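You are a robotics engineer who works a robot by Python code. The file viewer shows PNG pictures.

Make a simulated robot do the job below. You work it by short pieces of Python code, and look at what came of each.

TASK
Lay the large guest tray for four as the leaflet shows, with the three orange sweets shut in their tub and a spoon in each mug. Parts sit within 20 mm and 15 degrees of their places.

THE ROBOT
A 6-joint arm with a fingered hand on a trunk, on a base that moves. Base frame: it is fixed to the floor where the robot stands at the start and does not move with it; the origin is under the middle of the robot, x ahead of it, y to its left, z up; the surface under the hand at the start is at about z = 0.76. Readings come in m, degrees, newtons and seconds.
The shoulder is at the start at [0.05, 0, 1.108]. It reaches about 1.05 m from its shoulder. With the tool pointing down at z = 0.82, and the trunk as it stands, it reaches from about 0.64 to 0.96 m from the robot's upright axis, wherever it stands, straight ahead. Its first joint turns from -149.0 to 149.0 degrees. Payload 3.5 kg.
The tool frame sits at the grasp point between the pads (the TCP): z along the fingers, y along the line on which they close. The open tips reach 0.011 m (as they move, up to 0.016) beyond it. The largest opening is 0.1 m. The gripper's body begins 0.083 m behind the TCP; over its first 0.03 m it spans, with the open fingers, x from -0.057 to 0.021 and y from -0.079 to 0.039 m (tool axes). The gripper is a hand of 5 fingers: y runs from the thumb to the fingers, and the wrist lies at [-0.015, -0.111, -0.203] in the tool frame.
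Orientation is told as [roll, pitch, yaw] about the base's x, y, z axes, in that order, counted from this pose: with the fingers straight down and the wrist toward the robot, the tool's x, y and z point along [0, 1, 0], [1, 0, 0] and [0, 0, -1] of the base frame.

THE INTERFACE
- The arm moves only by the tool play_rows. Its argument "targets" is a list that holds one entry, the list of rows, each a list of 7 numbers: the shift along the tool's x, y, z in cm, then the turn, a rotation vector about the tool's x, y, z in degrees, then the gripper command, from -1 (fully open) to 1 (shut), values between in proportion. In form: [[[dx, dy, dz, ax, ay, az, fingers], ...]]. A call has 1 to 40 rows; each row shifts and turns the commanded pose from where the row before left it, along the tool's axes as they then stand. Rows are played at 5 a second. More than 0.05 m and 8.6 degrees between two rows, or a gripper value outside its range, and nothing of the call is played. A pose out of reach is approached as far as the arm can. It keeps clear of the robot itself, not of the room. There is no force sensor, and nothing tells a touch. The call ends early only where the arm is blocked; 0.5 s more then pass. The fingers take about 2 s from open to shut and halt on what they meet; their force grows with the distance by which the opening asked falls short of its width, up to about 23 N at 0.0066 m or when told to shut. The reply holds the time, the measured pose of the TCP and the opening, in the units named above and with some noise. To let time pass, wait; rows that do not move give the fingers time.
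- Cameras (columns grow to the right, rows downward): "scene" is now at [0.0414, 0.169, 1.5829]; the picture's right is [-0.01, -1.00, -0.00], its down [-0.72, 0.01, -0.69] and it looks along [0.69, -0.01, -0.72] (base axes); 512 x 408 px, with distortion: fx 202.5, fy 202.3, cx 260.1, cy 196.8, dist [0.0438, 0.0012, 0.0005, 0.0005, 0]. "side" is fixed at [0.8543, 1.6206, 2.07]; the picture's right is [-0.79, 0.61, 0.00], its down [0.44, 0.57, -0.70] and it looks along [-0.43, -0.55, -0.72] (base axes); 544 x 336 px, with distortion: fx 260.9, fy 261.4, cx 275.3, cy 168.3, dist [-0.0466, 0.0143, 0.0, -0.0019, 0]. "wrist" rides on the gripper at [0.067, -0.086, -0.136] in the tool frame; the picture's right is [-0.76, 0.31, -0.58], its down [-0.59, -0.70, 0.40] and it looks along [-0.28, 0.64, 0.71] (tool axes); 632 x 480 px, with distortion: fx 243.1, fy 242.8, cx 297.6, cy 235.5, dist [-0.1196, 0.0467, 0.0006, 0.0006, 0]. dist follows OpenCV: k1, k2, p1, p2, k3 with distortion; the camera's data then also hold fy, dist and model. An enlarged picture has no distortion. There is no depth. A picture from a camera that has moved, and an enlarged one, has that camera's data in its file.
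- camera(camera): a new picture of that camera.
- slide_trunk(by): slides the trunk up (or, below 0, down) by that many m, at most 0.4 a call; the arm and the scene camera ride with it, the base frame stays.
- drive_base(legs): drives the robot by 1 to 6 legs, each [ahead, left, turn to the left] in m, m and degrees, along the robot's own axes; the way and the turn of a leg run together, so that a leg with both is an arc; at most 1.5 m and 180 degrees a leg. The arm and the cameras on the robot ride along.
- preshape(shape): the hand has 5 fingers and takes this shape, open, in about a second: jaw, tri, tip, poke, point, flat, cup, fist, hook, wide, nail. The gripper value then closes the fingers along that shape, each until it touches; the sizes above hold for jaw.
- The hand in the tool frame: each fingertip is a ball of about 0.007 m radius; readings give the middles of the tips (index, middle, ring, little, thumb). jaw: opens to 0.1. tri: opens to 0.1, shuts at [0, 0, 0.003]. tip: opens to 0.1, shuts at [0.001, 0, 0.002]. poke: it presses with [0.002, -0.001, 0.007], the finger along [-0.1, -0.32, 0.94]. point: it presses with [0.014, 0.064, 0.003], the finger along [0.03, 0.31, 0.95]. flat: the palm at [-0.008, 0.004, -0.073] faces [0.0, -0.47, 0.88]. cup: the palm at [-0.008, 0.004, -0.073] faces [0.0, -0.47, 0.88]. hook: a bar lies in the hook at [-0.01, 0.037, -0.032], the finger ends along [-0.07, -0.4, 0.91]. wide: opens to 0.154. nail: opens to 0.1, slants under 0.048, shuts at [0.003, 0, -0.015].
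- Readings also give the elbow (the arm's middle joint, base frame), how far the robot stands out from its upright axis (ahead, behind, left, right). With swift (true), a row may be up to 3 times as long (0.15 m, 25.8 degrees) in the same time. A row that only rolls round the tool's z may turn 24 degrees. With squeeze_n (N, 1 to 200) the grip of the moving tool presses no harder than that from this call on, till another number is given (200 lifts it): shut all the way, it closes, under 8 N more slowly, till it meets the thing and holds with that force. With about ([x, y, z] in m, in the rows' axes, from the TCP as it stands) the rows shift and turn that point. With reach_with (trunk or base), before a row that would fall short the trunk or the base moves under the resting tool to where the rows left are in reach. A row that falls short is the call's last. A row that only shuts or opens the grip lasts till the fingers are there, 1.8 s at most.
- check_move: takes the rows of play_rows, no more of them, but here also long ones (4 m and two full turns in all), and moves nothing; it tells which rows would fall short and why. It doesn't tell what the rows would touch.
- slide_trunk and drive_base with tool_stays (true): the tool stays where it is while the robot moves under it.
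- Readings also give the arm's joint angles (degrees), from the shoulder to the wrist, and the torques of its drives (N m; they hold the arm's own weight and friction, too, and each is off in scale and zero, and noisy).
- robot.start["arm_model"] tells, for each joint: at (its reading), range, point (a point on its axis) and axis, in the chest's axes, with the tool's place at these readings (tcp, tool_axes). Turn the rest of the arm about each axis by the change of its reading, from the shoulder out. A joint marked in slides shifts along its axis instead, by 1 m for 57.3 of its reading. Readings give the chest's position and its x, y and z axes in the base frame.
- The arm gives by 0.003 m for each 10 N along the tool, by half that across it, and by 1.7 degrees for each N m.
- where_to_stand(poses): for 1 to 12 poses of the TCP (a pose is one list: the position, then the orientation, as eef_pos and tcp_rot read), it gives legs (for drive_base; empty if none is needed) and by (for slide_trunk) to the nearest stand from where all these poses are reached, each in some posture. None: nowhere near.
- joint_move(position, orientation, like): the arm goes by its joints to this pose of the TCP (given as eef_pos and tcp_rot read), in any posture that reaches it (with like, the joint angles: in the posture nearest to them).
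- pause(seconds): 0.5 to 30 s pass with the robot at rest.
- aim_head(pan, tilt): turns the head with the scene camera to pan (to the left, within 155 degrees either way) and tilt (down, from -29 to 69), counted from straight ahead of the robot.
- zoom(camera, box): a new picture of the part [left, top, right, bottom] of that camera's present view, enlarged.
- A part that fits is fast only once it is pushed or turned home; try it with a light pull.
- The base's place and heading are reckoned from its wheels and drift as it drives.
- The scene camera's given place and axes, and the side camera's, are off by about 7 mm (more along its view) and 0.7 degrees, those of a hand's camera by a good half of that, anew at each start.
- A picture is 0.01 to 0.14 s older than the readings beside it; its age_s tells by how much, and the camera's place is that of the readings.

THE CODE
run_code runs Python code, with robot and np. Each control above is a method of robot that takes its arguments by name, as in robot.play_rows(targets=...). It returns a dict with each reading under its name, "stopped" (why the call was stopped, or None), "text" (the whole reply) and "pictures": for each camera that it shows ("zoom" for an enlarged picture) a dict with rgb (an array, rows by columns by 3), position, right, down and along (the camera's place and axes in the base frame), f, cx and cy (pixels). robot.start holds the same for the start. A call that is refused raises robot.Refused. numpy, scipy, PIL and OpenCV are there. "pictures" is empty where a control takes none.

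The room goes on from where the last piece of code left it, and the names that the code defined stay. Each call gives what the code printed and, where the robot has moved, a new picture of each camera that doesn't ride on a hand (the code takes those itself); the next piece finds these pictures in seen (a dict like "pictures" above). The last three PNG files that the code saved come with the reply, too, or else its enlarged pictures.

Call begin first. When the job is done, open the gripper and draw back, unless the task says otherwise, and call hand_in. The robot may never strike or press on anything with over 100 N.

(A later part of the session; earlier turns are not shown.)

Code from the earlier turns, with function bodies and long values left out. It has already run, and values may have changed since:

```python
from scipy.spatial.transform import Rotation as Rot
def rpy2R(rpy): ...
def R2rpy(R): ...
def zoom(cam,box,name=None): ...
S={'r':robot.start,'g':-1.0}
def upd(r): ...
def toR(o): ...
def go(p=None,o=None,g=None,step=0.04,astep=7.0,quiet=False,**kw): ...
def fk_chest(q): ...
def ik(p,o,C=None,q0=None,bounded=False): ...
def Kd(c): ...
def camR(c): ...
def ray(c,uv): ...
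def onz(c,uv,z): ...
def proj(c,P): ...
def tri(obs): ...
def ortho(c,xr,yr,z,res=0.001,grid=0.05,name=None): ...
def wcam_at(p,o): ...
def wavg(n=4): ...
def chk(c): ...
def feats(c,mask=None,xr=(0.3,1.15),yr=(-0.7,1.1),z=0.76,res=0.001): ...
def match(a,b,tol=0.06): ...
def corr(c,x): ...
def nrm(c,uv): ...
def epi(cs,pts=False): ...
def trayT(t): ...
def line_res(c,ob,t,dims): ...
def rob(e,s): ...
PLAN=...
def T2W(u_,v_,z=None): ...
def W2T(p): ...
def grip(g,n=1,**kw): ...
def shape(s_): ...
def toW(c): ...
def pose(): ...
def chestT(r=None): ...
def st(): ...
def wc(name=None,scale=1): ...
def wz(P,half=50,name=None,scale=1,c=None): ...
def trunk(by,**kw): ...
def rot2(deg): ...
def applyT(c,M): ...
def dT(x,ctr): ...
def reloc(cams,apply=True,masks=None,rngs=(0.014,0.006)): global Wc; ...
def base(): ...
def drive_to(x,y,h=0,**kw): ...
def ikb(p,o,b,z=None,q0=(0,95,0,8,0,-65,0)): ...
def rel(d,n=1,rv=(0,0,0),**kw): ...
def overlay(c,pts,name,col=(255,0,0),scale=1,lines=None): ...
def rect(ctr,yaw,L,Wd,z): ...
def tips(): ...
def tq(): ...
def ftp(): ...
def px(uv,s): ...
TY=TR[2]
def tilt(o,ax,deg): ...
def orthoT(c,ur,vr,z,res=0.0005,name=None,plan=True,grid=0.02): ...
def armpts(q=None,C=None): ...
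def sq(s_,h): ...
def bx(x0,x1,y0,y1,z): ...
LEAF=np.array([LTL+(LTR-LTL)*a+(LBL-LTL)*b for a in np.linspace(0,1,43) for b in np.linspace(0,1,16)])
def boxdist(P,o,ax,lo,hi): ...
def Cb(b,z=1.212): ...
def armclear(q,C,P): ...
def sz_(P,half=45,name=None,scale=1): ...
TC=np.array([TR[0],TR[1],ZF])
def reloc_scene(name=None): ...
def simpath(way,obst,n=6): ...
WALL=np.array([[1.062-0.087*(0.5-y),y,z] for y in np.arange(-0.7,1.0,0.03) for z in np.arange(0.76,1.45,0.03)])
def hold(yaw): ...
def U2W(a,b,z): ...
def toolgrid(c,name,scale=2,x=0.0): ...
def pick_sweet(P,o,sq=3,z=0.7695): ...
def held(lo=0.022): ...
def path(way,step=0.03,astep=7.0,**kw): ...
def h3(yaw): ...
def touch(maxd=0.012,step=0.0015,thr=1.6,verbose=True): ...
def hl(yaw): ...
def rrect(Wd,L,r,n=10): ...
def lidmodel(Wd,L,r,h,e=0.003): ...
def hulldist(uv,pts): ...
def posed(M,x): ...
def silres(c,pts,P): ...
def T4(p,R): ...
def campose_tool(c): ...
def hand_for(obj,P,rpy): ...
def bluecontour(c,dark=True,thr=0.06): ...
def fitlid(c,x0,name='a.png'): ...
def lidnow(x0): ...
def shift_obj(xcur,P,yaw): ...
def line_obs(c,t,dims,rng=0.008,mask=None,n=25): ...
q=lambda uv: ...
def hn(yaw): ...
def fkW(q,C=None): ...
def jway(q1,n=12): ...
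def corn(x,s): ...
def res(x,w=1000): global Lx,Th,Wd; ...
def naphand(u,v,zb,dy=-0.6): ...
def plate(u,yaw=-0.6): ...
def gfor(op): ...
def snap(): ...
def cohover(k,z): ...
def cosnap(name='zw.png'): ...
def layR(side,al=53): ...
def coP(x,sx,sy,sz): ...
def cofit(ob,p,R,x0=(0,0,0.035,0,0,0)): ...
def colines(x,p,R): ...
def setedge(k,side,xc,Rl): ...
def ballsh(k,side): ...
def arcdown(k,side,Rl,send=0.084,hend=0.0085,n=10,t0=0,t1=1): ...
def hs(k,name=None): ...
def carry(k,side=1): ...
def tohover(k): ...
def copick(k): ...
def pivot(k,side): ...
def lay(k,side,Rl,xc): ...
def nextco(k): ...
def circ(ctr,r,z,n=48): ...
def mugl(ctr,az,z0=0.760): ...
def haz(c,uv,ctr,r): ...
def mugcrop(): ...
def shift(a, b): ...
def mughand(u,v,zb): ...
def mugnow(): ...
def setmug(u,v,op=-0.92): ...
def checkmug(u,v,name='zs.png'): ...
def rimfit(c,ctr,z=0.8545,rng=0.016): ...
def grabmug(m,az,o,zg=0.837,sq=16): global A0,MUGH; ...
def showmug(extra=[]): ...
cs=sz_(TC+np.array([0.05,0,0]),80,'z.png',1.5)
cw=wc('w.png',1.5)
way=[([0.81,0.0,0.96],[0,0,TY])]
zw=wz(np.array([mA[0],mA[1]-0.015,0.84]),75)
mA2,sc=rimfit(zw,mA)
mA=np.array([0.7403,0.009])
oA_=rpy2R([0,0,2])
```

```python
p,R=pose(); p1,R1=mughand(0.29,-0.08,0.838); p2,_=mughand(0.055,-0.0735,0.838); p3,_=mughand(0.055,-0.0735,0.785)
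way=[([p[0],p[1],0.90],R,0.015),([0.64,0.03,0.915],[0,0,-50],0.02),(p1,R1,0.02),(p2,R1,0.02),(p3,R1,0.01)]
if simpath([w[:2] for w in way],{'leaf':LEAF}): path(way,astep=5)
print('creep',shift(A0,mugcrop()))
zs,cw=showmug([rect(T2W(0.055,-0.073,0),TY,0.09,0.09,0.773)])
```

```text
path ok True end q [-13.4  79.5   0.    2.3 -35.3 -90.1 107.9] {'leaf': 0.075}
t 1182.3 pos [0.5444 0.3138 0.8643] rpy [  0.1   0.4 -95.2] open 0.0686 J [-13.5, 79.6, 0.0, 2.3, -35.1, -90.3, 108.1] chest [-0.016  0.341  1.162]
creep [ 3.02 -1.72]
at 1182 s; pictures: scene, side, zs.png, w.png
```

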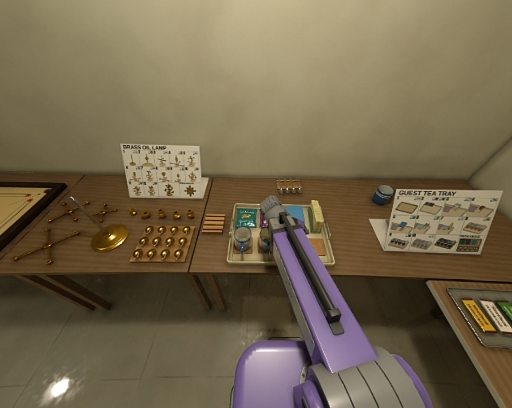

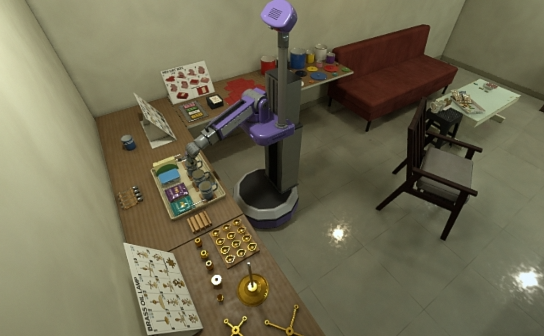

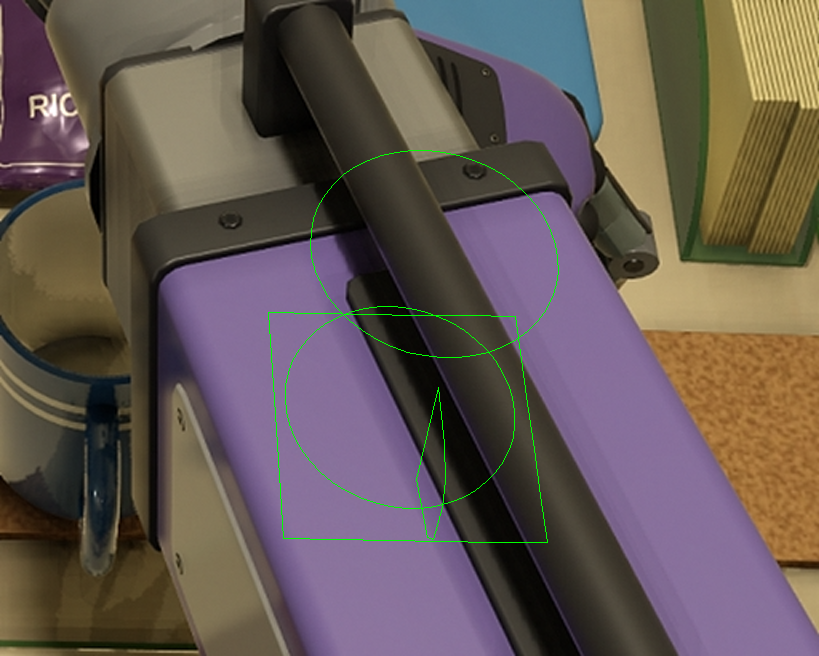

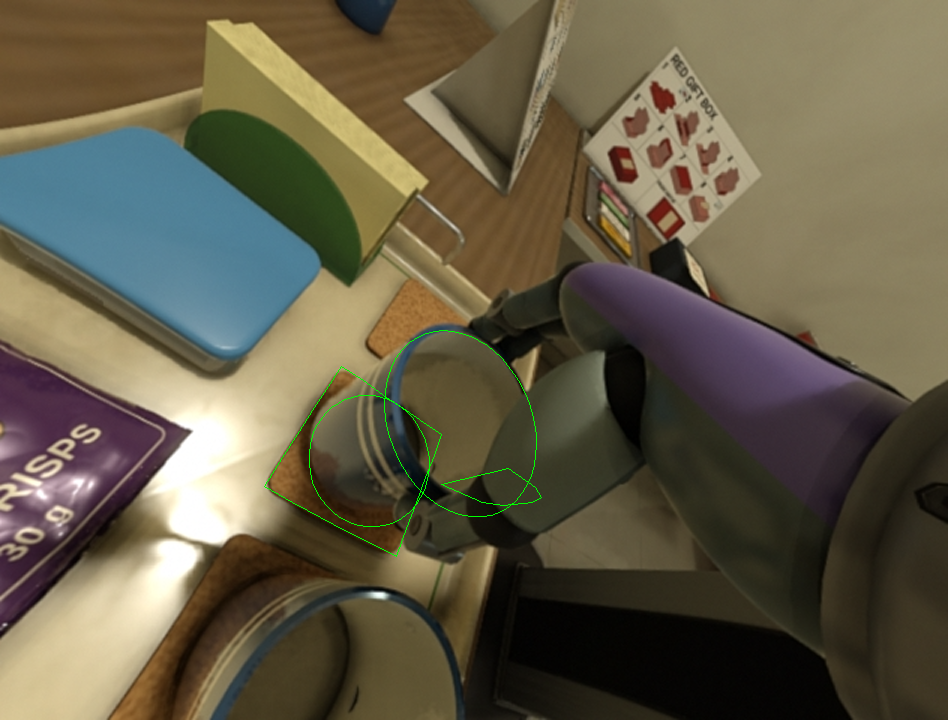

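```python
setmug(0.0545,-0.0735,-0.86)
go(T2W(0.17,-0.06,0.97),[0,0,-20])
checkmug(0.056,-0.074)
```

```text
t 1183.2 pos [0.5433 0.3111 0.854 ] rpy [  0.1   0.5 -95.2] open 0.0686 J [-13.3, 78.6, 0.0, 2.4, -35.1, -89.3, 108.5] chest [-0.016  0.341  1.162]
  cmd 0.8525 meas 0.8526 dtq 0.08 tq6 -0.32
  cmd 0.8510 meas 0.8525 dtq -0.58 tq6 -0.32
  cmd 0.8495 meas 0.8520 dtq -2.20 tq6 -0.48
touch True [ 0.0547 -0.0742  0.0074] 174.7986037158965
0.0939
t 1191.4 pos [0.5458 0.2901 0.9442] rpy [ -0.5   0.5 -81.4] open 0.0936 J [-10.7, 88.5, 0.0, 0.3, -36.6, -88.1, 89.2] chest [-0.016  0.341  1.162]
at 1191 s; pictures: scene, side, zs.png, zw.png
```

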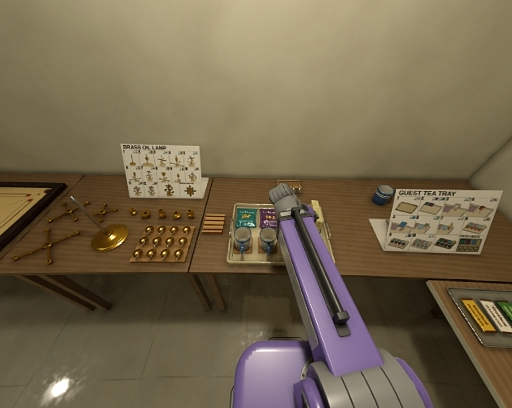

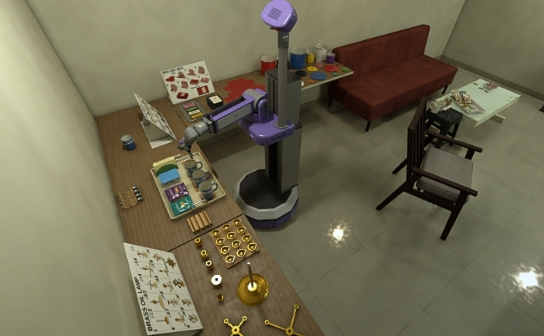

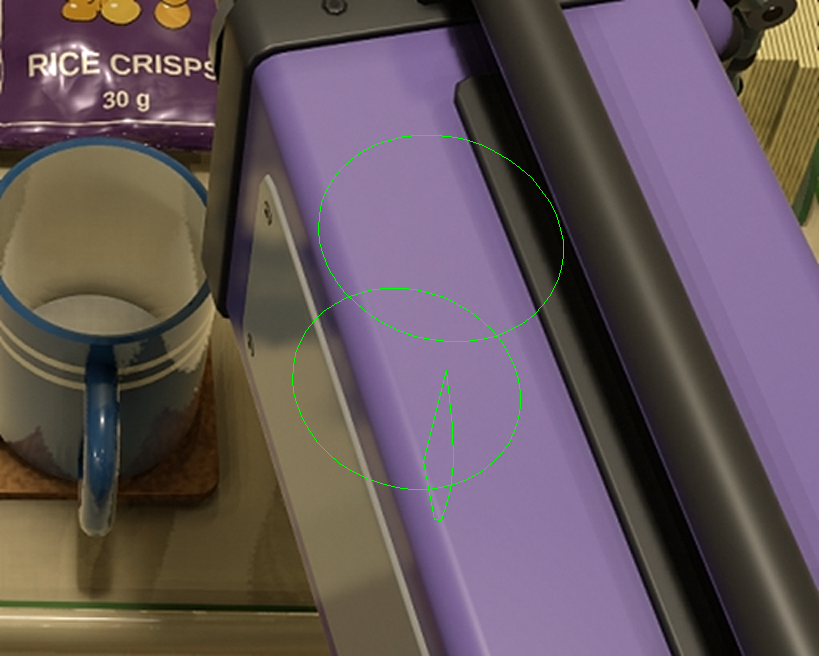

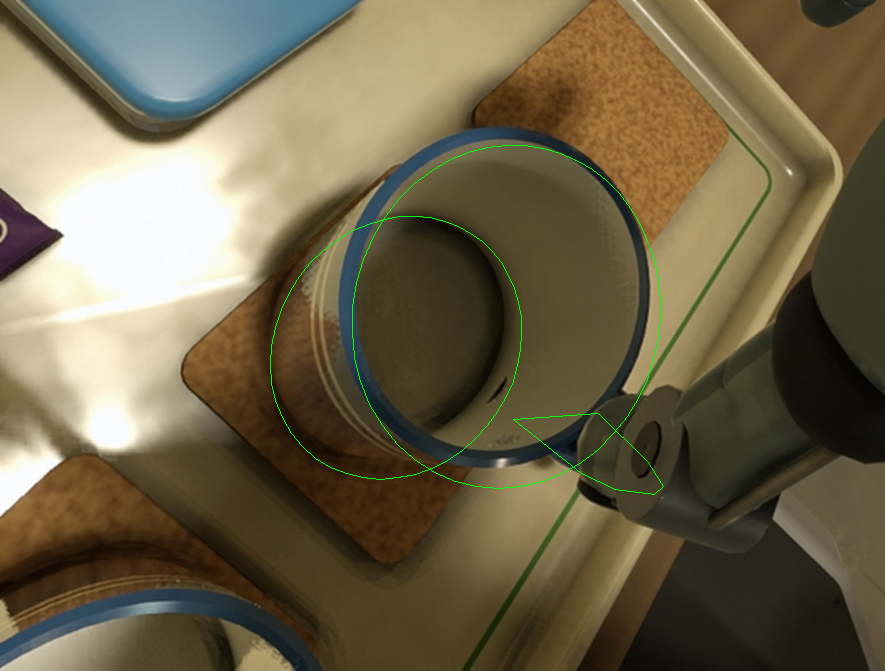

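```python
go([0.62,0.26,0.98],[0,0,-60]); go([0.76,0.06,0.97],[0,0,-20])
cs=sz_(TC+np.array([0.05,0,0]),80,'z.png',1.5); reloc([cs],apply=False)
def mugsT(c=None):
    out=[]
    for k in ('c1','c2','c3','c4'):
        m=T2W(*PLAN[k],0.773); z=c or sz_(m+[0,0,0.04],22); f,s=rimfit(z,m,0.8675,0.012); out.append(z)
        print(k,(np.array(W2T([*f,0.8])[:2])*1000).round(1),s)
    return out
zz=mugsT(); overlay(zz[2],[],'zs.png',scale=1.6,lines=mugl(T2W(0.056,-0.074,0),180+TY,0.773));
zB=wz(np.array([0.80,-0.26,0.83]),50,'zw.png',1.5)
```

```text
t 1192.7 pos [0.619  0.259  0.9816] rpy [  0.   -0.4 -60. ] open 0.0936 J [-5.1, 92.5, 0.0, 2.1, -33.3, -75.1, 65.0] chest [-0.016  0.341  1.162]
t 1195.2 pos [0.7607 0.0616 0.9674] rpy [  0.2   0.  -19.8] open 0.0936 J [18.5, 90.8, 0.0, 10.7, 2.0, -53.8, -3.0] chest [-0.015  0.341  1.162]
reloc [-0.1   0.32  0.03] inliers R,L,back,front [11, 5, 4, 40] of 63 med 0.09
c1 [-171.8  -76.4] 0.12
c2 [-55.8 -76.4] 0.12
c3 [ 58.6 -66.1] 0.12
c4 [181.2 -64.8] 0.015
at 1195 s; pictures: scene, side, z.png, zs.png, zw.png
```

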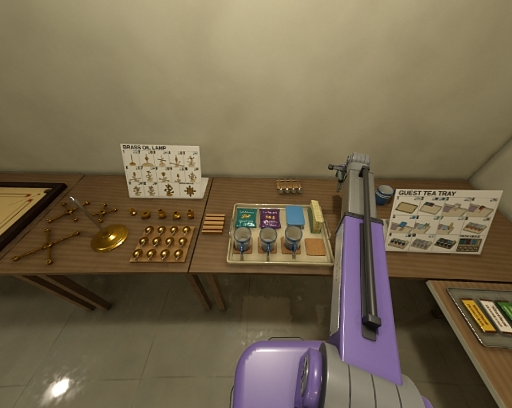

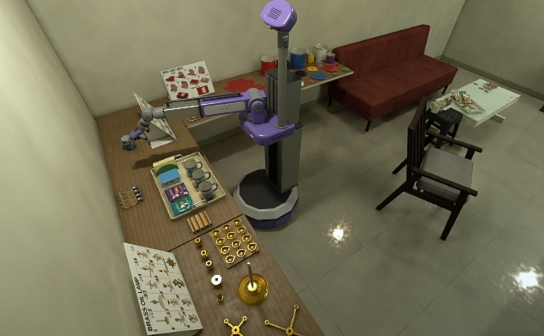

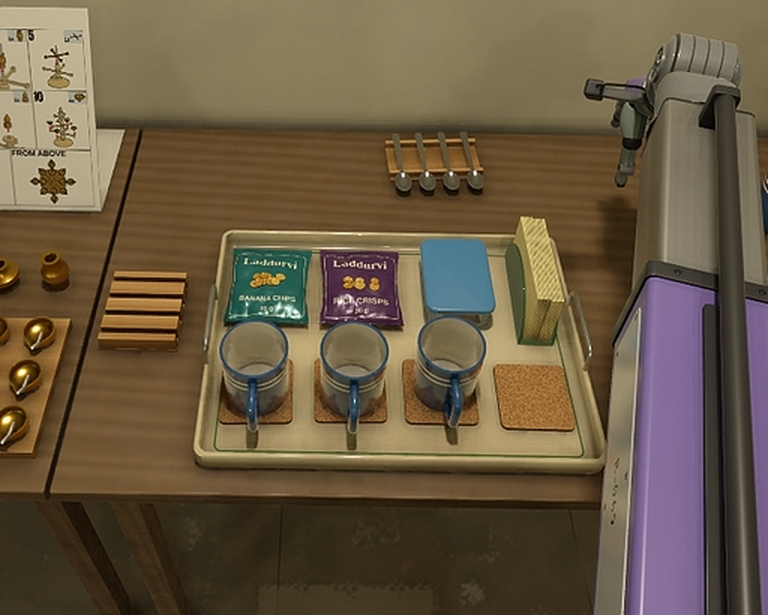

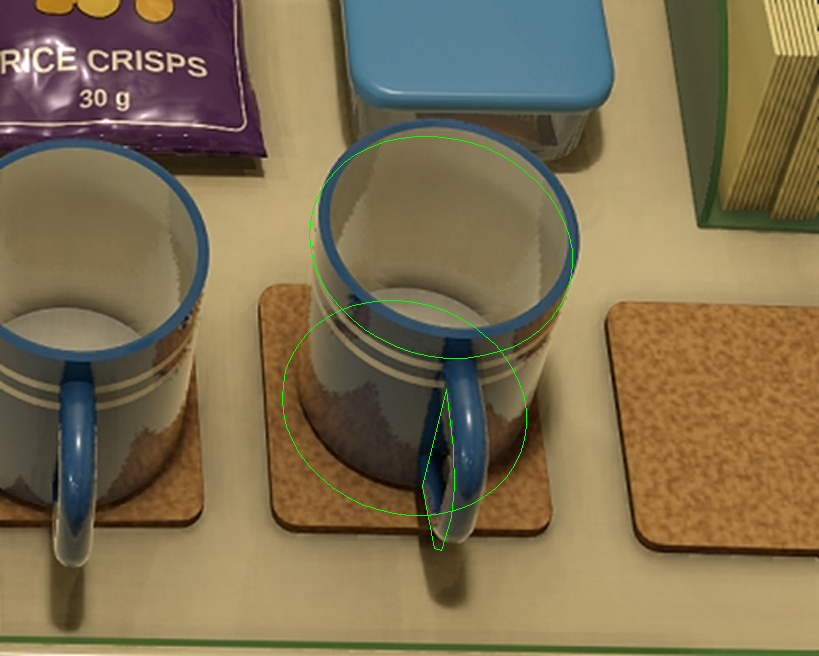

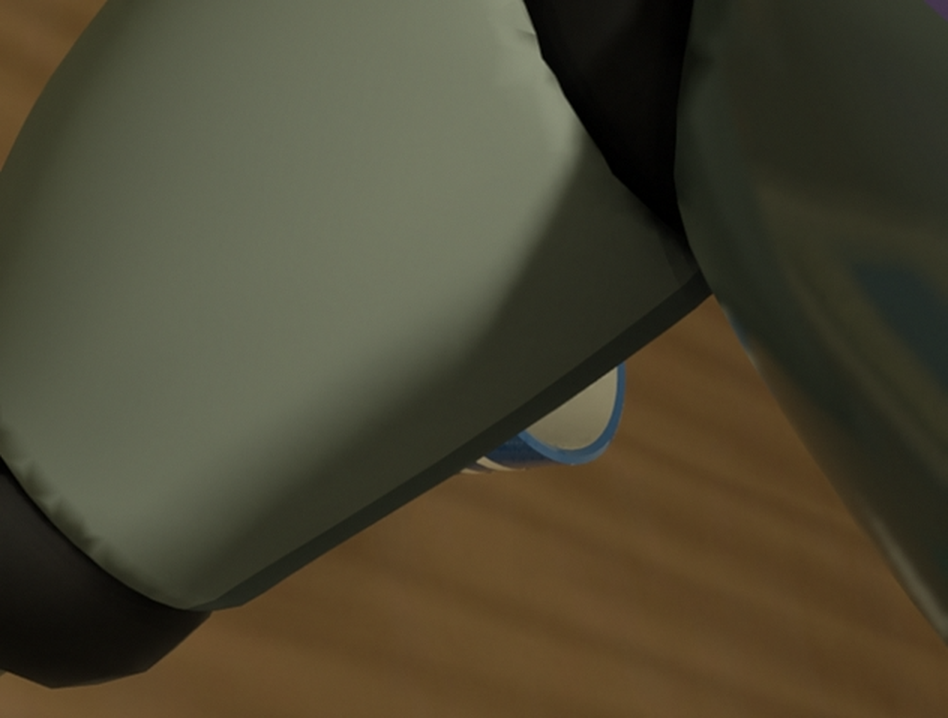

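```python
shape('tri')
m3=T2W(0.0586,-0.0645,0)[:2]
way=[([0.70,0.16,0.97],[0,0,20]),([*m3,0.94],[0,0,TY+90])]
if simpath(way,{'leaf':LEAF}): path(way,step=0.04)
zw=wz(np.array([*m3,0.85]),80); f,s=rimfit(zw,m3,0.8675,0.008); print(np.round(W2T([*f,0.8]),4),s)
zs=sz_(np.array([*m3,0.82]),22); fh,s=rimfit(zs,m3,0.8675,0.008); print(np.round(W2T([*fh,0.8]),4),s)
overlay(zw,[],'zw.png',scale=1.5,lines=mugl(f,178,0.773)); overlay(zs,[],'zs.png',scale=1.6,lines=mugl(fh,178,0.773));
```

```text
path ok True end q [ 11.4  88.    0.    3.5  36.5 -94.5 -99.4] {'leaf': 0.179}
t 1200.2 pos [0.5504 0.3072 0.9416] rpy [-0.2  0.1 84.7] open 0.0993 J [11.4, 88.2, 0.0, 3.4, 36.4, -94.3, -99.2] chest [-0.016  0.341  1.162]
[ 0.0591 -0.0653  0.0332] 0.12
[ 0.0588 -0.0661  0.0332] 0.12
at 1200 s; pictures: scene, side, zw.png, zs.png
```

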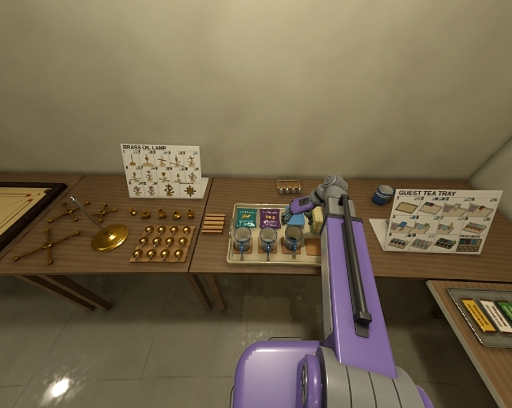

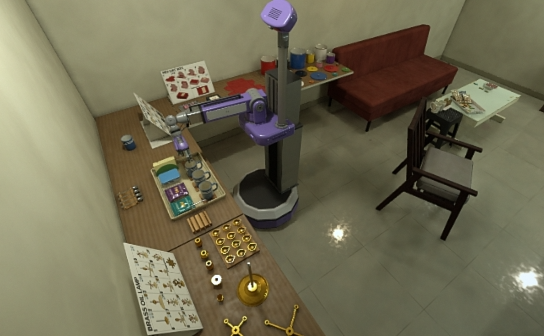

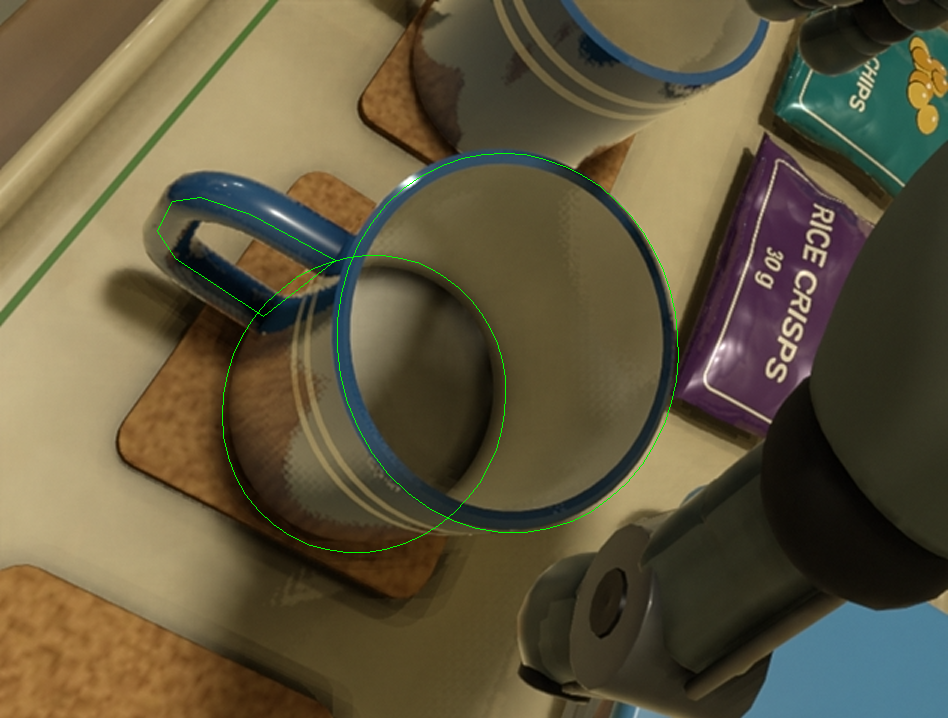

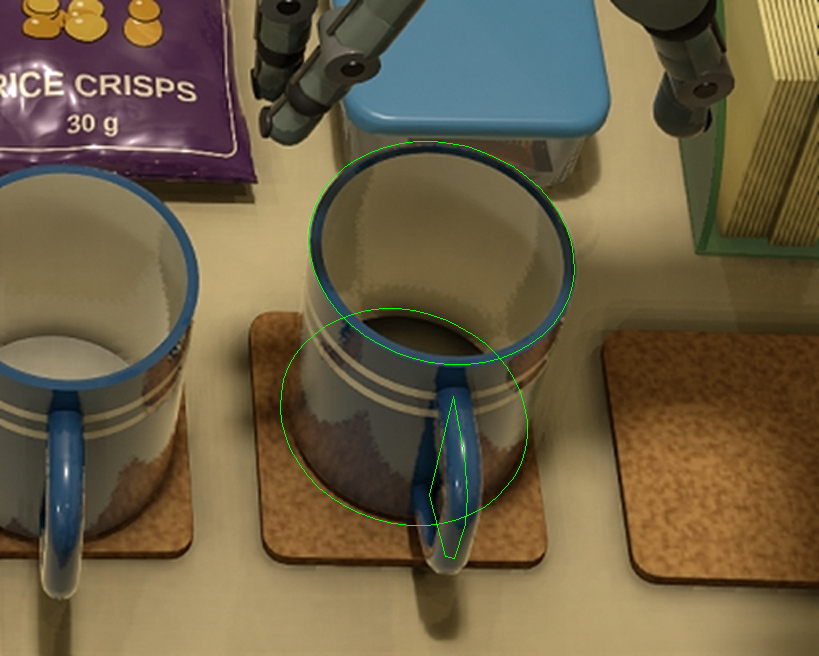

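```python
m3=(f+fh)/2; o3=rpy2R([0,0,88])
grip(-0.92,1)
go([*m3,0.895],o3,step=0.015); go([*m3,0.850],o3,step=0.008); print(S['r']['joint torques'])
grip(1,1,squeeze_n=16); grip(1,3); print(S['r']['opening'],S['r']['fingertips'])
pg,Rg=pose(); MUGH=np.linalg.inv(T4(pg,Rg))@T4([*m3,0.773],Rot.from_euler('z',178,degrees=True).as_matrix())
rel([0,0,0.008],3)
p2,R1=mughand(0.0552,-0.0745,0.781); go(p2,R1,step=0.004)
setmug(0.0552,-0.0745,-0.88)
checkmug(0.056,-0.074); zz=mugsT()
```

```text
t 1202.5 pos [0.5508 0.3077 0.8957] rpy [ 0.1 -0.2 87.9] open 0.0958 J [11.3, 83.3, 0.0, 4.0, 36.1, -92.5, -104.4] chest [-0.016  0.341  1.162]
t 1204.1 pos [0.5486 0.3081 0.8504] rpy [ 0.2 -0.2 87.9] open 0.0958 J [11.3, 78.6, 0.0, 4.3, 36.0, -88.8, -107.1] chest [-0.015  0.341  1.162]
[0.08, 10.66, 0.43, -7.36, 0.93, -0.15, -0.14]
0.0764 [[0.0086, 0.0508, 0.0017], [-0.0098, 0.0443, 0.003], [-0.0228, -0.0207, -0.0543], [-0.0308, -0.0167, -0.0632], [-0.0002, -0.0419, 0.0026]]
t 1209.2 pos [0.542  0.3127 0.8606] rpy [ 0.2  0.1 85.4] open 0.0756 J [11.1, 79.5, 0.0, 3.4, 36.3, -87.8, -104.3] chest [-0.015  0.341  1.162]
t 1209.9 pos [0.5396 0.3126 0.854 ] rpy [ 0.2  0.  84.8] open 0.0757 J [11.2, 79.0, 0.0, 3.4, 36.4, -87.1, -104.3] chest [-0.015  0.341  1.162]
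  cmd 0.8525 meas 0.8539 dtq -0.08 tq6 -0.31
  cmd 0.8510 meas 0.8519 dtq -0.10 tq6 -0.32
  cmd 0.8495 meas 0.8495 dtq -0.15 tq6 -0.32
  cmd 0.8480 meas 0.8506 dtq -0.65 tq6 -0.28
  cmd 0.8465 meas 0.8503 dtq -3.22 tq6 -0.24
touch True [ 0.0546 -0.0744  0.0057] 174.89982503738227
0.0961
c1 [-171.8  -76.4] 0.12
c2 [-55.8 -76.4] 0.12
c3 [ 54.1 -74.6] 0.12
c4 [172.4 -79.2] 0.014
at 1217 s; pictures: scene, side, zs.png, zw.png
```

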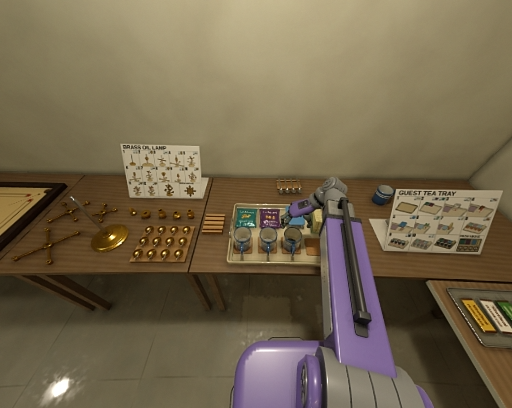

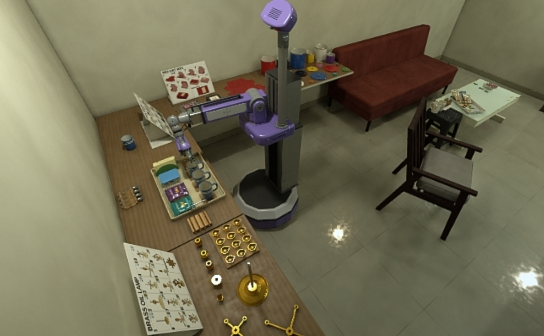

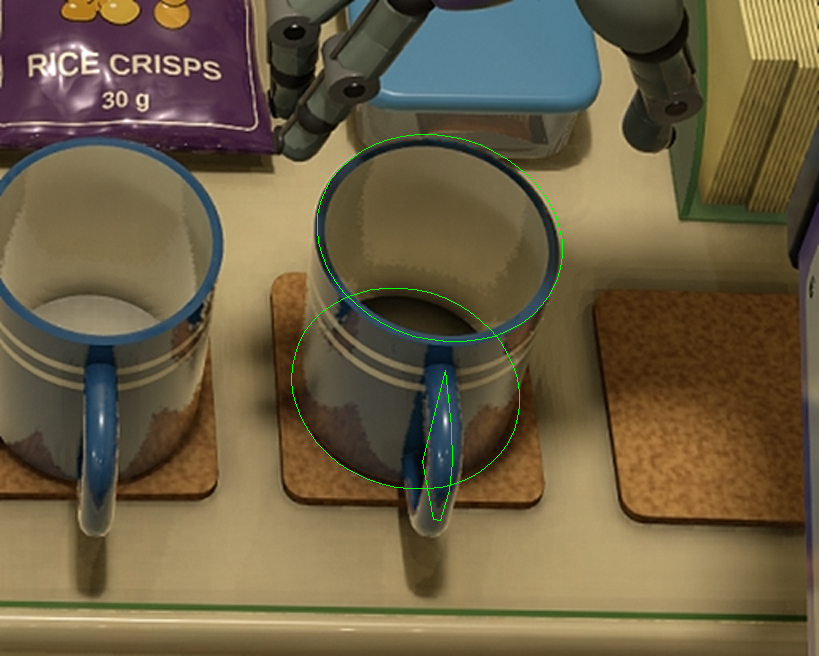

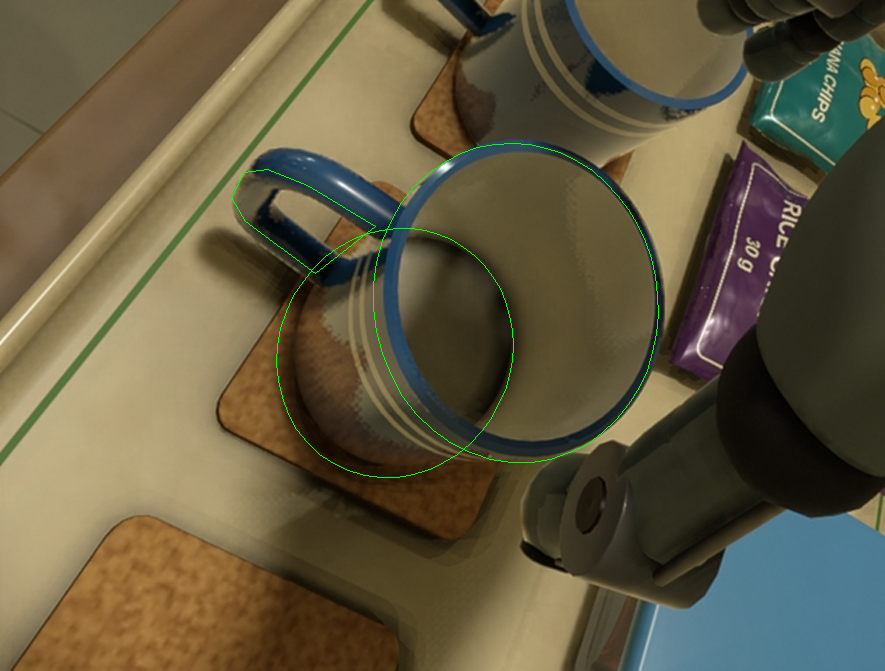

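```python
zs=sz_(np.array([0.80,-0.26,0.82]),20); mB,s=rimfit(zs,(0.80,-0.26),rng=0.04); print(mB,s)
overlay(zs,[],'zs.png',scale=2,lines=mugl(mB,-85))
zl=sz_(np.array([0.62,-0.15,0.90]),45); overlay(zl,list(LEAF[::max(1,len(LEAF)//400)]),'zl.png',scale=1.8)
print(LEAF.shape,LEAF.min(0),LEAF.max(0))
```

```text
[ 0.8084 -0.256 ] 0.115
(688, 3) [ 0.4552 -0.553   0.7646] [ 0.64   -0.1267  1.0266]
at 1217 s; pictures: zs.png, zl.png
```

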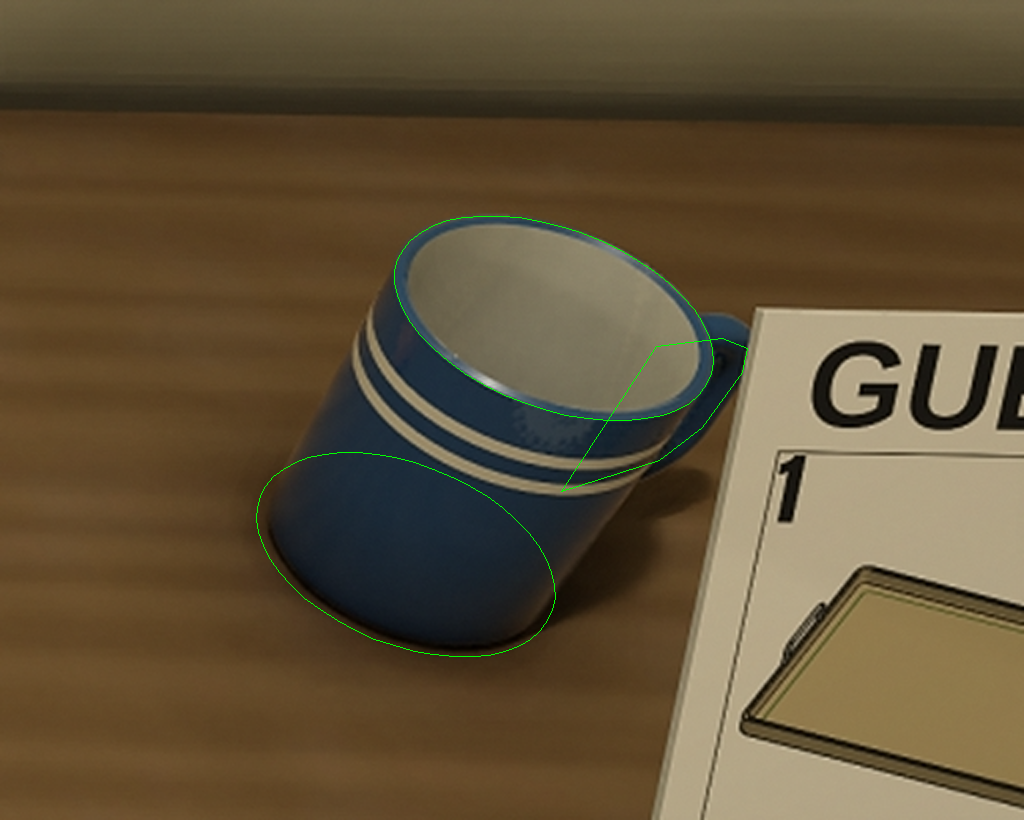

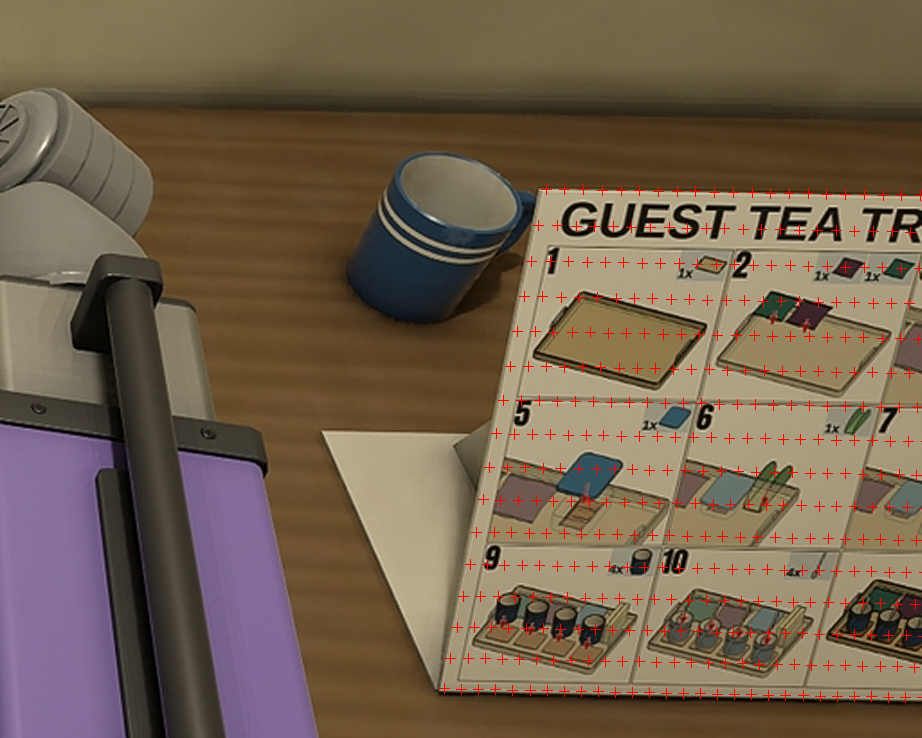

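```python
P=np.array([0.808,-0.256,0.837]); res_=[]
for ps in (-169,-150,-135):
    for ln in (0,10):
        o=tilt(rpy2R([0,0,ps]),'y',ln)
        for b in [(0.20,0.25),(0.25,0.25),(0.30,0.25),(0.30,0.32),(0.35,0.30),(0.25,0.18)]:
            q,ok=ikb(P,o,(*b,-5),1.21,q0=(35,80,0,15,-30,-90,130))
            if ok: print(ps,ln,b,q,armclear(q,Cb((*b,-5),1.21),LEAF))
zs=toW(zoom('side',[215,75,315,175])); C=chestT()
L=[np.array([C[:3,3]+C[:3,:3]@np.array([a,b,dz]) for a,b in((0.2,0.26),(0.2,-0.1),(-0.1,-0.1),(-0.1,0.26))]) for dz in (-0.1,-0.2)]
overlay(zs,[C[:3,3]+[0.05,0,0]],'z3.png',scale=2,lines=L);
```

```text
-169 0 (0.25, 0.25) [  32.1   77.5    0.    17.8  -27.4 -102.7  131.8] [0.183 0.065 0.13  0.187 0.26 ]
-169 0 (0.3, 0.25) [  34.5   76.9    0.    15.6  -28.2 -101.1  130. ] [0.155 0.075 0.13  0.186 0.26 ]
-169 0 (0.3, 0.32) [ 38.5  77.6   0.   18.2 -29.8 -99.8 126.2] [0.21  0.09  0.13  0.186 0.26 ]
-169 0 (0.35, 0.3) [ 40.   76.8   0.   15.4 -30.3 -98.4 125.3] [0.173 0.098 0.13  0.187 0.26 ]
-169 0 (0.25, 0.18) [  27.8   76.9    0.    15.5  -25.4 -104.   136. ] [0.135 0.05  0.129 0.186 0.259]
-169 10 (0.2, 0.25) [ 28.2  77.4   0.   18.7 -31.7 -98.9 140.2] [0.215 0.068 0.131 0.182 0.251]
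-169 10 (0.25, 0.25) [ 30.3  76.7   0.   16.4 -32.4 -97.2 138.8] [0.185 0.077 0.131 0.182 0.251]
-169 10 (0.3, 0.25) [ 32.7  76.    0.   14.2 -33.1 -95.4 137.3] [0.158 0.087 0.131 0.182 0.251]
-169 10 (0.3, 0.32) [ 36.9  76.8   0.   16.7 -34.4 -93.8 133.4] [0.213 0.103 0.131 0.182 0.252]
-169 10 (0.35, 0.3) [ 38.4  75.9   0.   13.9 -34.8 -92.2 132.7] [0.177 0.109 0.131 0.183 0.252]
-169 10 (0.25, 0.18) [ 25.7  76.    0.   14.3 -30.7 -99.  143. ] [0.137 0.06  0.131 0.182 0.251]
-150 0 (0.2, 0.25) [ 28.8  77.6   0.   18.2 -32.8 -95.1 118.4] [0.214 0.063 0.123 0.175 0.267]
-150 0 (0.25, 0.25) [ 30.9  77.    0.   15.9 -33.4 -93.4 117. ] [0.184 0.073 0.123 0.175 0.267]
-150 0 (0.3, 0.25) [ 33.4  76.3   0.   13.7 -34.  -91.5 115.4] [0.157 0.082 0.123 0.175 0.267]
-150 0 (0.3, 0.32) [ 37.6  77.1   0.   16.2 -35.1 -89.8 111.6] [0.211 0.097 0.122 0.175 0.267]
-150 0 (0.35, 0.3) [ 39.2  76.2   0.   13.4 -35.4 -88.2 110.8] [0.175 0.103 0.122 0.175 0.266]
-150 0 (0.25, 0.18) [ 26.3  76.3   0.   13.7 -32.  -95.3 121.2] [0.136 0.057 0.122 0.174 0.266]
-150 10 (0.2, 0.25) [ 27.6  76.7   0.   16.5 -36.8 -88.3 125.8] [0.215 0.071 0.12  0.164 0.251]
-150 10 (0.25, 0.25) [ 29.8  76.    0.   14.2 -37.2 -86.4 124.5] [0.186 0.08  0.12  0.165 0.251]
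-150 10 (0.3, 0.25) [ 32.2  75.2   0.   11.9 -37.7 -84.3 123.1] [0.16  0.089 0.119 0.164 0.251]
-150 10 (0.3, 0.32) [ 36.7  76.    0.   14.4 -38.4 -82.3 119.1] [0.214 0.103 0.12  0.165 0.251]
-150 10 (0.35, 0.3) [ 38.3  75.    0.   11.6 -38.7 -80.5 118.5] [0.178 0.109 0.12  0.165 0.251]
-150 10 (0.25, 0.18) [ 24.8  75.2   0.   12.1 -36.2 -88.6 128.8] [0.138 0.064 0.12  0.165 0.251]
-135 0 (0.2, 0.25) [ 28.4  77.2   0.   16.6 -36.2 -86.7 106.9] [0.214 0.065 0.123 0.164 0.264]
-135 0 (0.25, 0.25) [ 30.6  76.5   0.   14.3 -36.6 -84.8 105.6] [0.185 0.074 0.123 0.164 0.265]
-135 0 (0.3, 0.25) [ 33.1  75.7   0.   12.  -37.  -82.7 104.1] [0.158 0.083 0.122 0.163 0.264]
-135 0 (0.3, 0.32) [ 37.5  76.6   0.   14.6 -37.5 -80.8 100.1] [0.212 0.097 0.123 0.164 0.265]
-135 0 (0.35, 0.3) [ 39.1  75.6   0.   11.8 -37.8 -79.1  99.5] [0.176 0.103 0.123 0.164 0.265]
-135 0 (0.25, 0.18) [ 25.7  75.7   0.   12.1 -35.7 -87.  109.9] [0.137 0.058 0.122 0.163 0.264]
-135 10 (0.2, 0.25) [ 27.8  76.2   0.   14.7 -39.  -78.7 114.4] [0.215 0.069 0.117 0.149 0.244]
-135 10 (0.25, 0.25) [ 30.1  75.3   0.   12.4 -39.3 -76.7 113.1] [0.185 0.076 0.117 0.149 0.244]
-135 10 (0.3, 0.25) [ 32.7  74.5   0.   10.2 -39.7 -74.4 111.7] [0.159 0.084 0.118 0.149 0.244]
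-135 10 (0.3, 0.32) [ 37.4  75.4   0.   12.7 -39.6 -72.3 107.4] [0.213 0.097 0.118 0.149 0.244]
-135 10 (0.35, 0.3) [ 39.1  74.3   0.    9.9 -39.9 -70.4 106.8] [0.177 0.102 0.117 0.149 0.244]
-135 10 (0.25, 0.18) [ 24.9  74.5   0.   10.4 -38.9 -79.2 117.6] [0.138 0.061 0.119 0.151 0.245]
at 1217 s; pictures: z3.png
```

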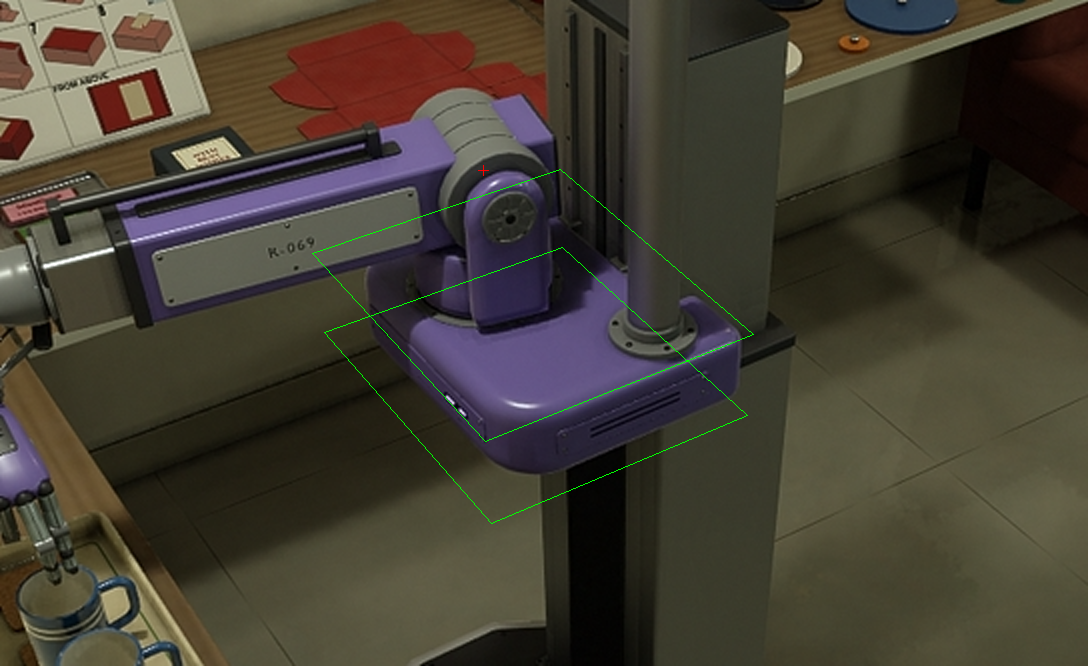

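```python
go([0.63,0.28,0.97],[0,0,40]); go([0.66,0.25,0.97],[0,0,-30]); go([0.59,0.24,0.97],[0,0,-95])
shape('tri'); trunk(1.208-chestT()[2,3])
drive_to(0.30,0.25,-5); st()
cs=sz_(TC+np.array([0.05,0,0]),110,'z.png',1.5); reloc([cs])
oB_=rpy2R([0,0,-169])
way=[([0.83,-0.03,0.99],[0,0,-135]),([0.82,-0.12,0.96],oB_),([0.808,-0.256,0.95],oB_)]
if simpath(way,{'leaf':LEAF,'wall':WALL}): path(way,step=0.03)
zw=wz(np.array([0.808,-0.27,0.84]),80); mB,s=rimfit(zw,(0.808,-0.256),rng=0.02); print(mB,s)
overlay(zw,[],'zw.png',scale=1.5,lines=mugl(mB,-79)); cw=wc('w.png',1.3)
```

```text
t 1219.2 pos [0.6296 0.2805 0.9706] rpy [ 0.   0.  39.9] open 0.0962 J [11.3, 91.2, 0.0, 3.3, 31.6, -70.8, -60.2] chest [-0.015  0.341  1.162]
t 1221.6 pos [0.6602 0.2496 0.9684] rpy [  0.4   0.  -30.2] open 0.0962 J [1.3, 91.2, 0.0, 2.4, -17.1, -57.8, 29.9] chest [-0.014  0.341  1.161]
t 1224.0 pos [0.5897 0.2393 0.9708] rpy [  0.3  -0.6 -94.7] open 0.0962 J [-5.5, 91.2, 0.0, 3.9, -37.5, -94.6, 94.6] chest [-0.014  0.341  1.161]
t 1226.0 pos [0.5905 0.2396 1.0167] rpy [  0.1  -0.6 -94.6] open 0.1 J [-5.5, 91.2, 0.0, 4.0, -37.4, -94.6, 94.4] chest [-0.015  0.341  1.208]
base [0.302 0.252] [0.2991, 0.251, -4.8]
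t 1228.4 pos [0.9052 0.1488 1.0189] rpy [  0.2  -0.6 -94.6] open 0.1 J [-5.5, 91.2, 0.0, 3.9, -37.4, -94.6, 94.3] chest [0.302 0.249 1.208]
reloc [-3.18  0.5   0.12] inliers R,L,back,front [0, 5, 3, 12] of 22 med 0.07
NOT APPLIED
path ok True end q [  35.8   85.6    0.    14.5  -29.4 -108.7  125.5] {'leaf': 0.097, 'wall': 0.024}
t 1232.9 pos [ 0.8087 -0.257   0.9473] rpy [  -0.1    0.  -169.1] open 0.1 J [35.8, 85.5, 0.0, 14.6, -29.2, -108.6, 125.7] chest [0.303 0.247 1.208]
[ 0.8124 -0.2536] 0.12
at 1233 s; pictures: scene, side, z.png, zw.png, w.png
```

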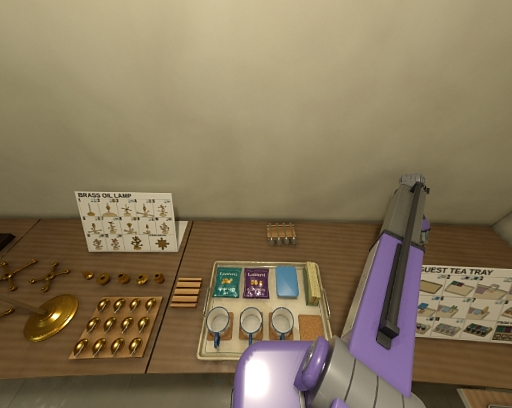

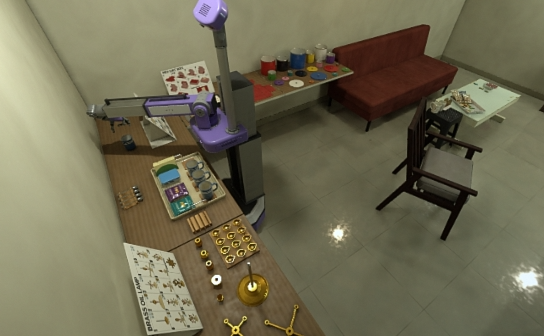

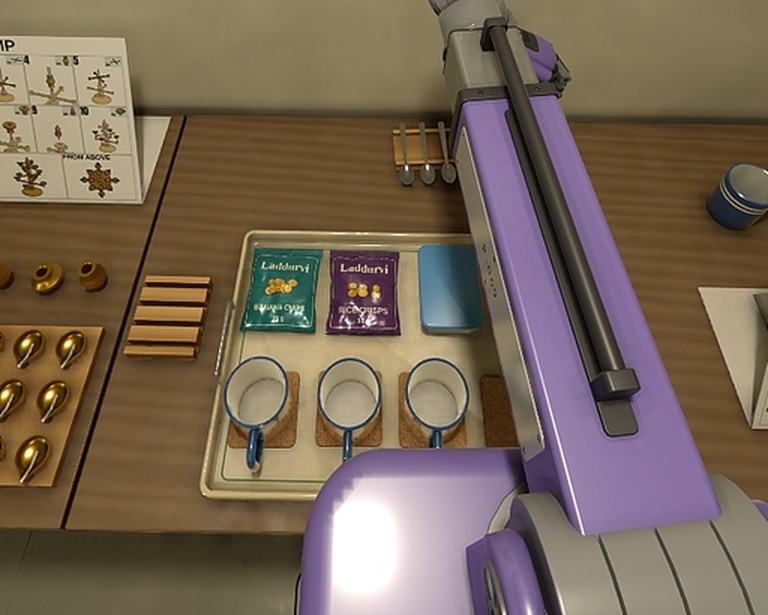

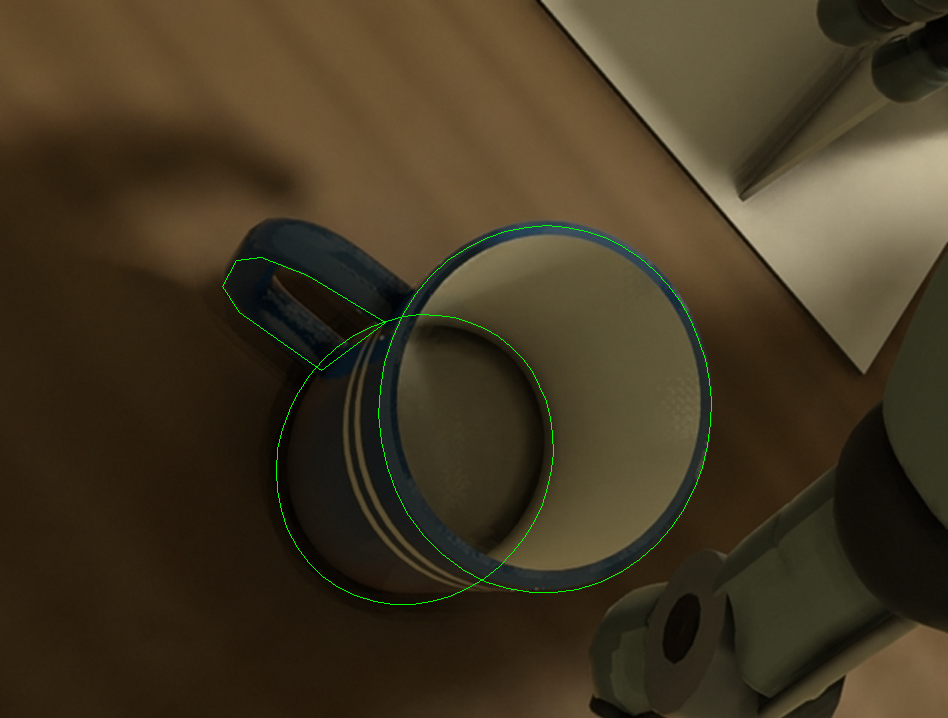

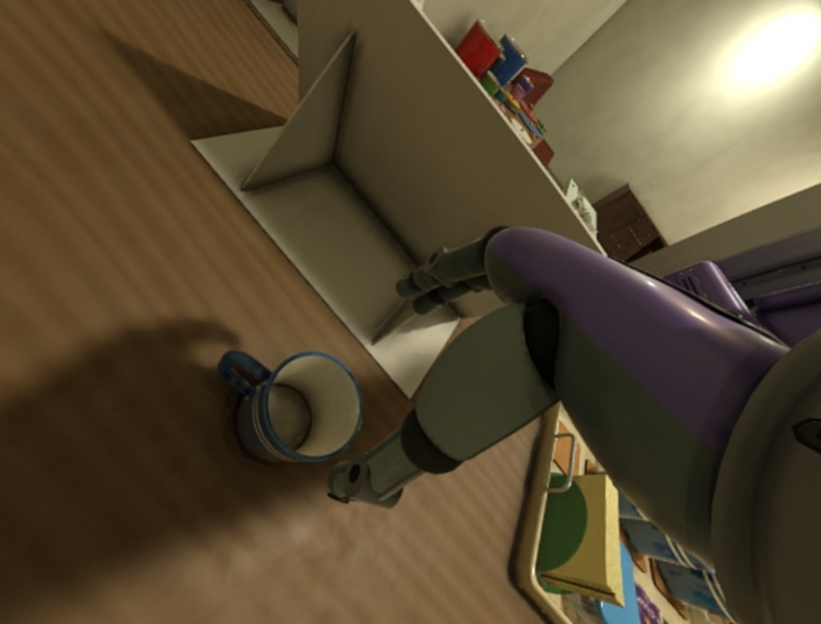

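```python
azs=[np.degrees(np.arctan2(*(onz(zw,px(uv,1.5),z)[:2]-mB)[::-1])) for uv,z in (((310,246),0.836),((385,295),0.836))]; print(azs)
azB=float(np.mean(azs)); oB_=rpy2R([0,0,azB-90])
overlay(zw,[],'zw.png',scale=1.5,lines=mugl(mB,azB))
if -92<azB<-76 and simpath([([*mB,0.93],oB_),([*mB,0.837],oB_)],{'leaf':LEAF}):
    go([*mB,0.93],oB_,step=0.02); grabmug(mB,azB,oB_)
```

```text
[np.float64(-84.69854364001321), np.float64(-86.3423150541307)]
path ok True end q [  35.9   77.2    0.    16.1  -25.6 -104.1  135.5] {'leaf': 0.075}
t 1233.6 pos [ 0.812  -0.2535  0.93  ] rpy [   0.     0.  -175.4] open 0.1 J [35.9, 84.3, 0.0, 15.2, -26.7, -110.4, 132.1] chest [0.303 0.248 1.208]
t 1234.9 pos [ 0.8131 -0.2531  0.8861] rpy [   0.    -0.1 -175.4] open 0.1 J [35.9, 80.9, 0.0, 15.6, -26.2, -107.4, 133.7] chest [0.303 0.247 1.208]
t 1236.7 pos [ 0.8131 -0.2538  0.8361] rpy [   0.    -0.1 -175.4] open 0.1 J [35.9, 77.3, 0.0, 16.1, -25.8, -104.1, 135.3] chest [0.303 0.247 1.208]
[0.17, 14.44, 0.27, -7.66, -0.54, -0.64, -0.14]
0.0754 [[0.009, 0.0497, 0.0023], [-0.0089, 0.0432, 0.0046], [-0.023, -0.0201, -0.0515], [-0.031, -0.0171, -0.0619], [0.0002, -0.043, 0.0029]] [0.36, 13.96, 0.57, -7.3, -0.74, -0.73, -0.05]
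creep [-0.54 -0.77]
t 1243.6 pos [ 0.812  -0.2529  0.8477] rpy [  -0.2   -0.1 -175.9] open 0.0751 J [36.0, 78.2, 0.0, 16.0, -25.6, -105.2, 135.3] chest [0.303 0.247 1.208]
[[0.009, 0.0497, 0.0023], [-0.0089, 0.0432, 0.0046], [-0.0231, -0.0197, -0.055], [-0.0317, -0.016, -0.0633], [0.0002, -0.043, 0.0029]] [0.05, 15.76, 0.45, -7.8, -0.93, -0.86, -0.06]
at 1244 s; pictures: scene, side, zw.png, zs.png, w.png
```

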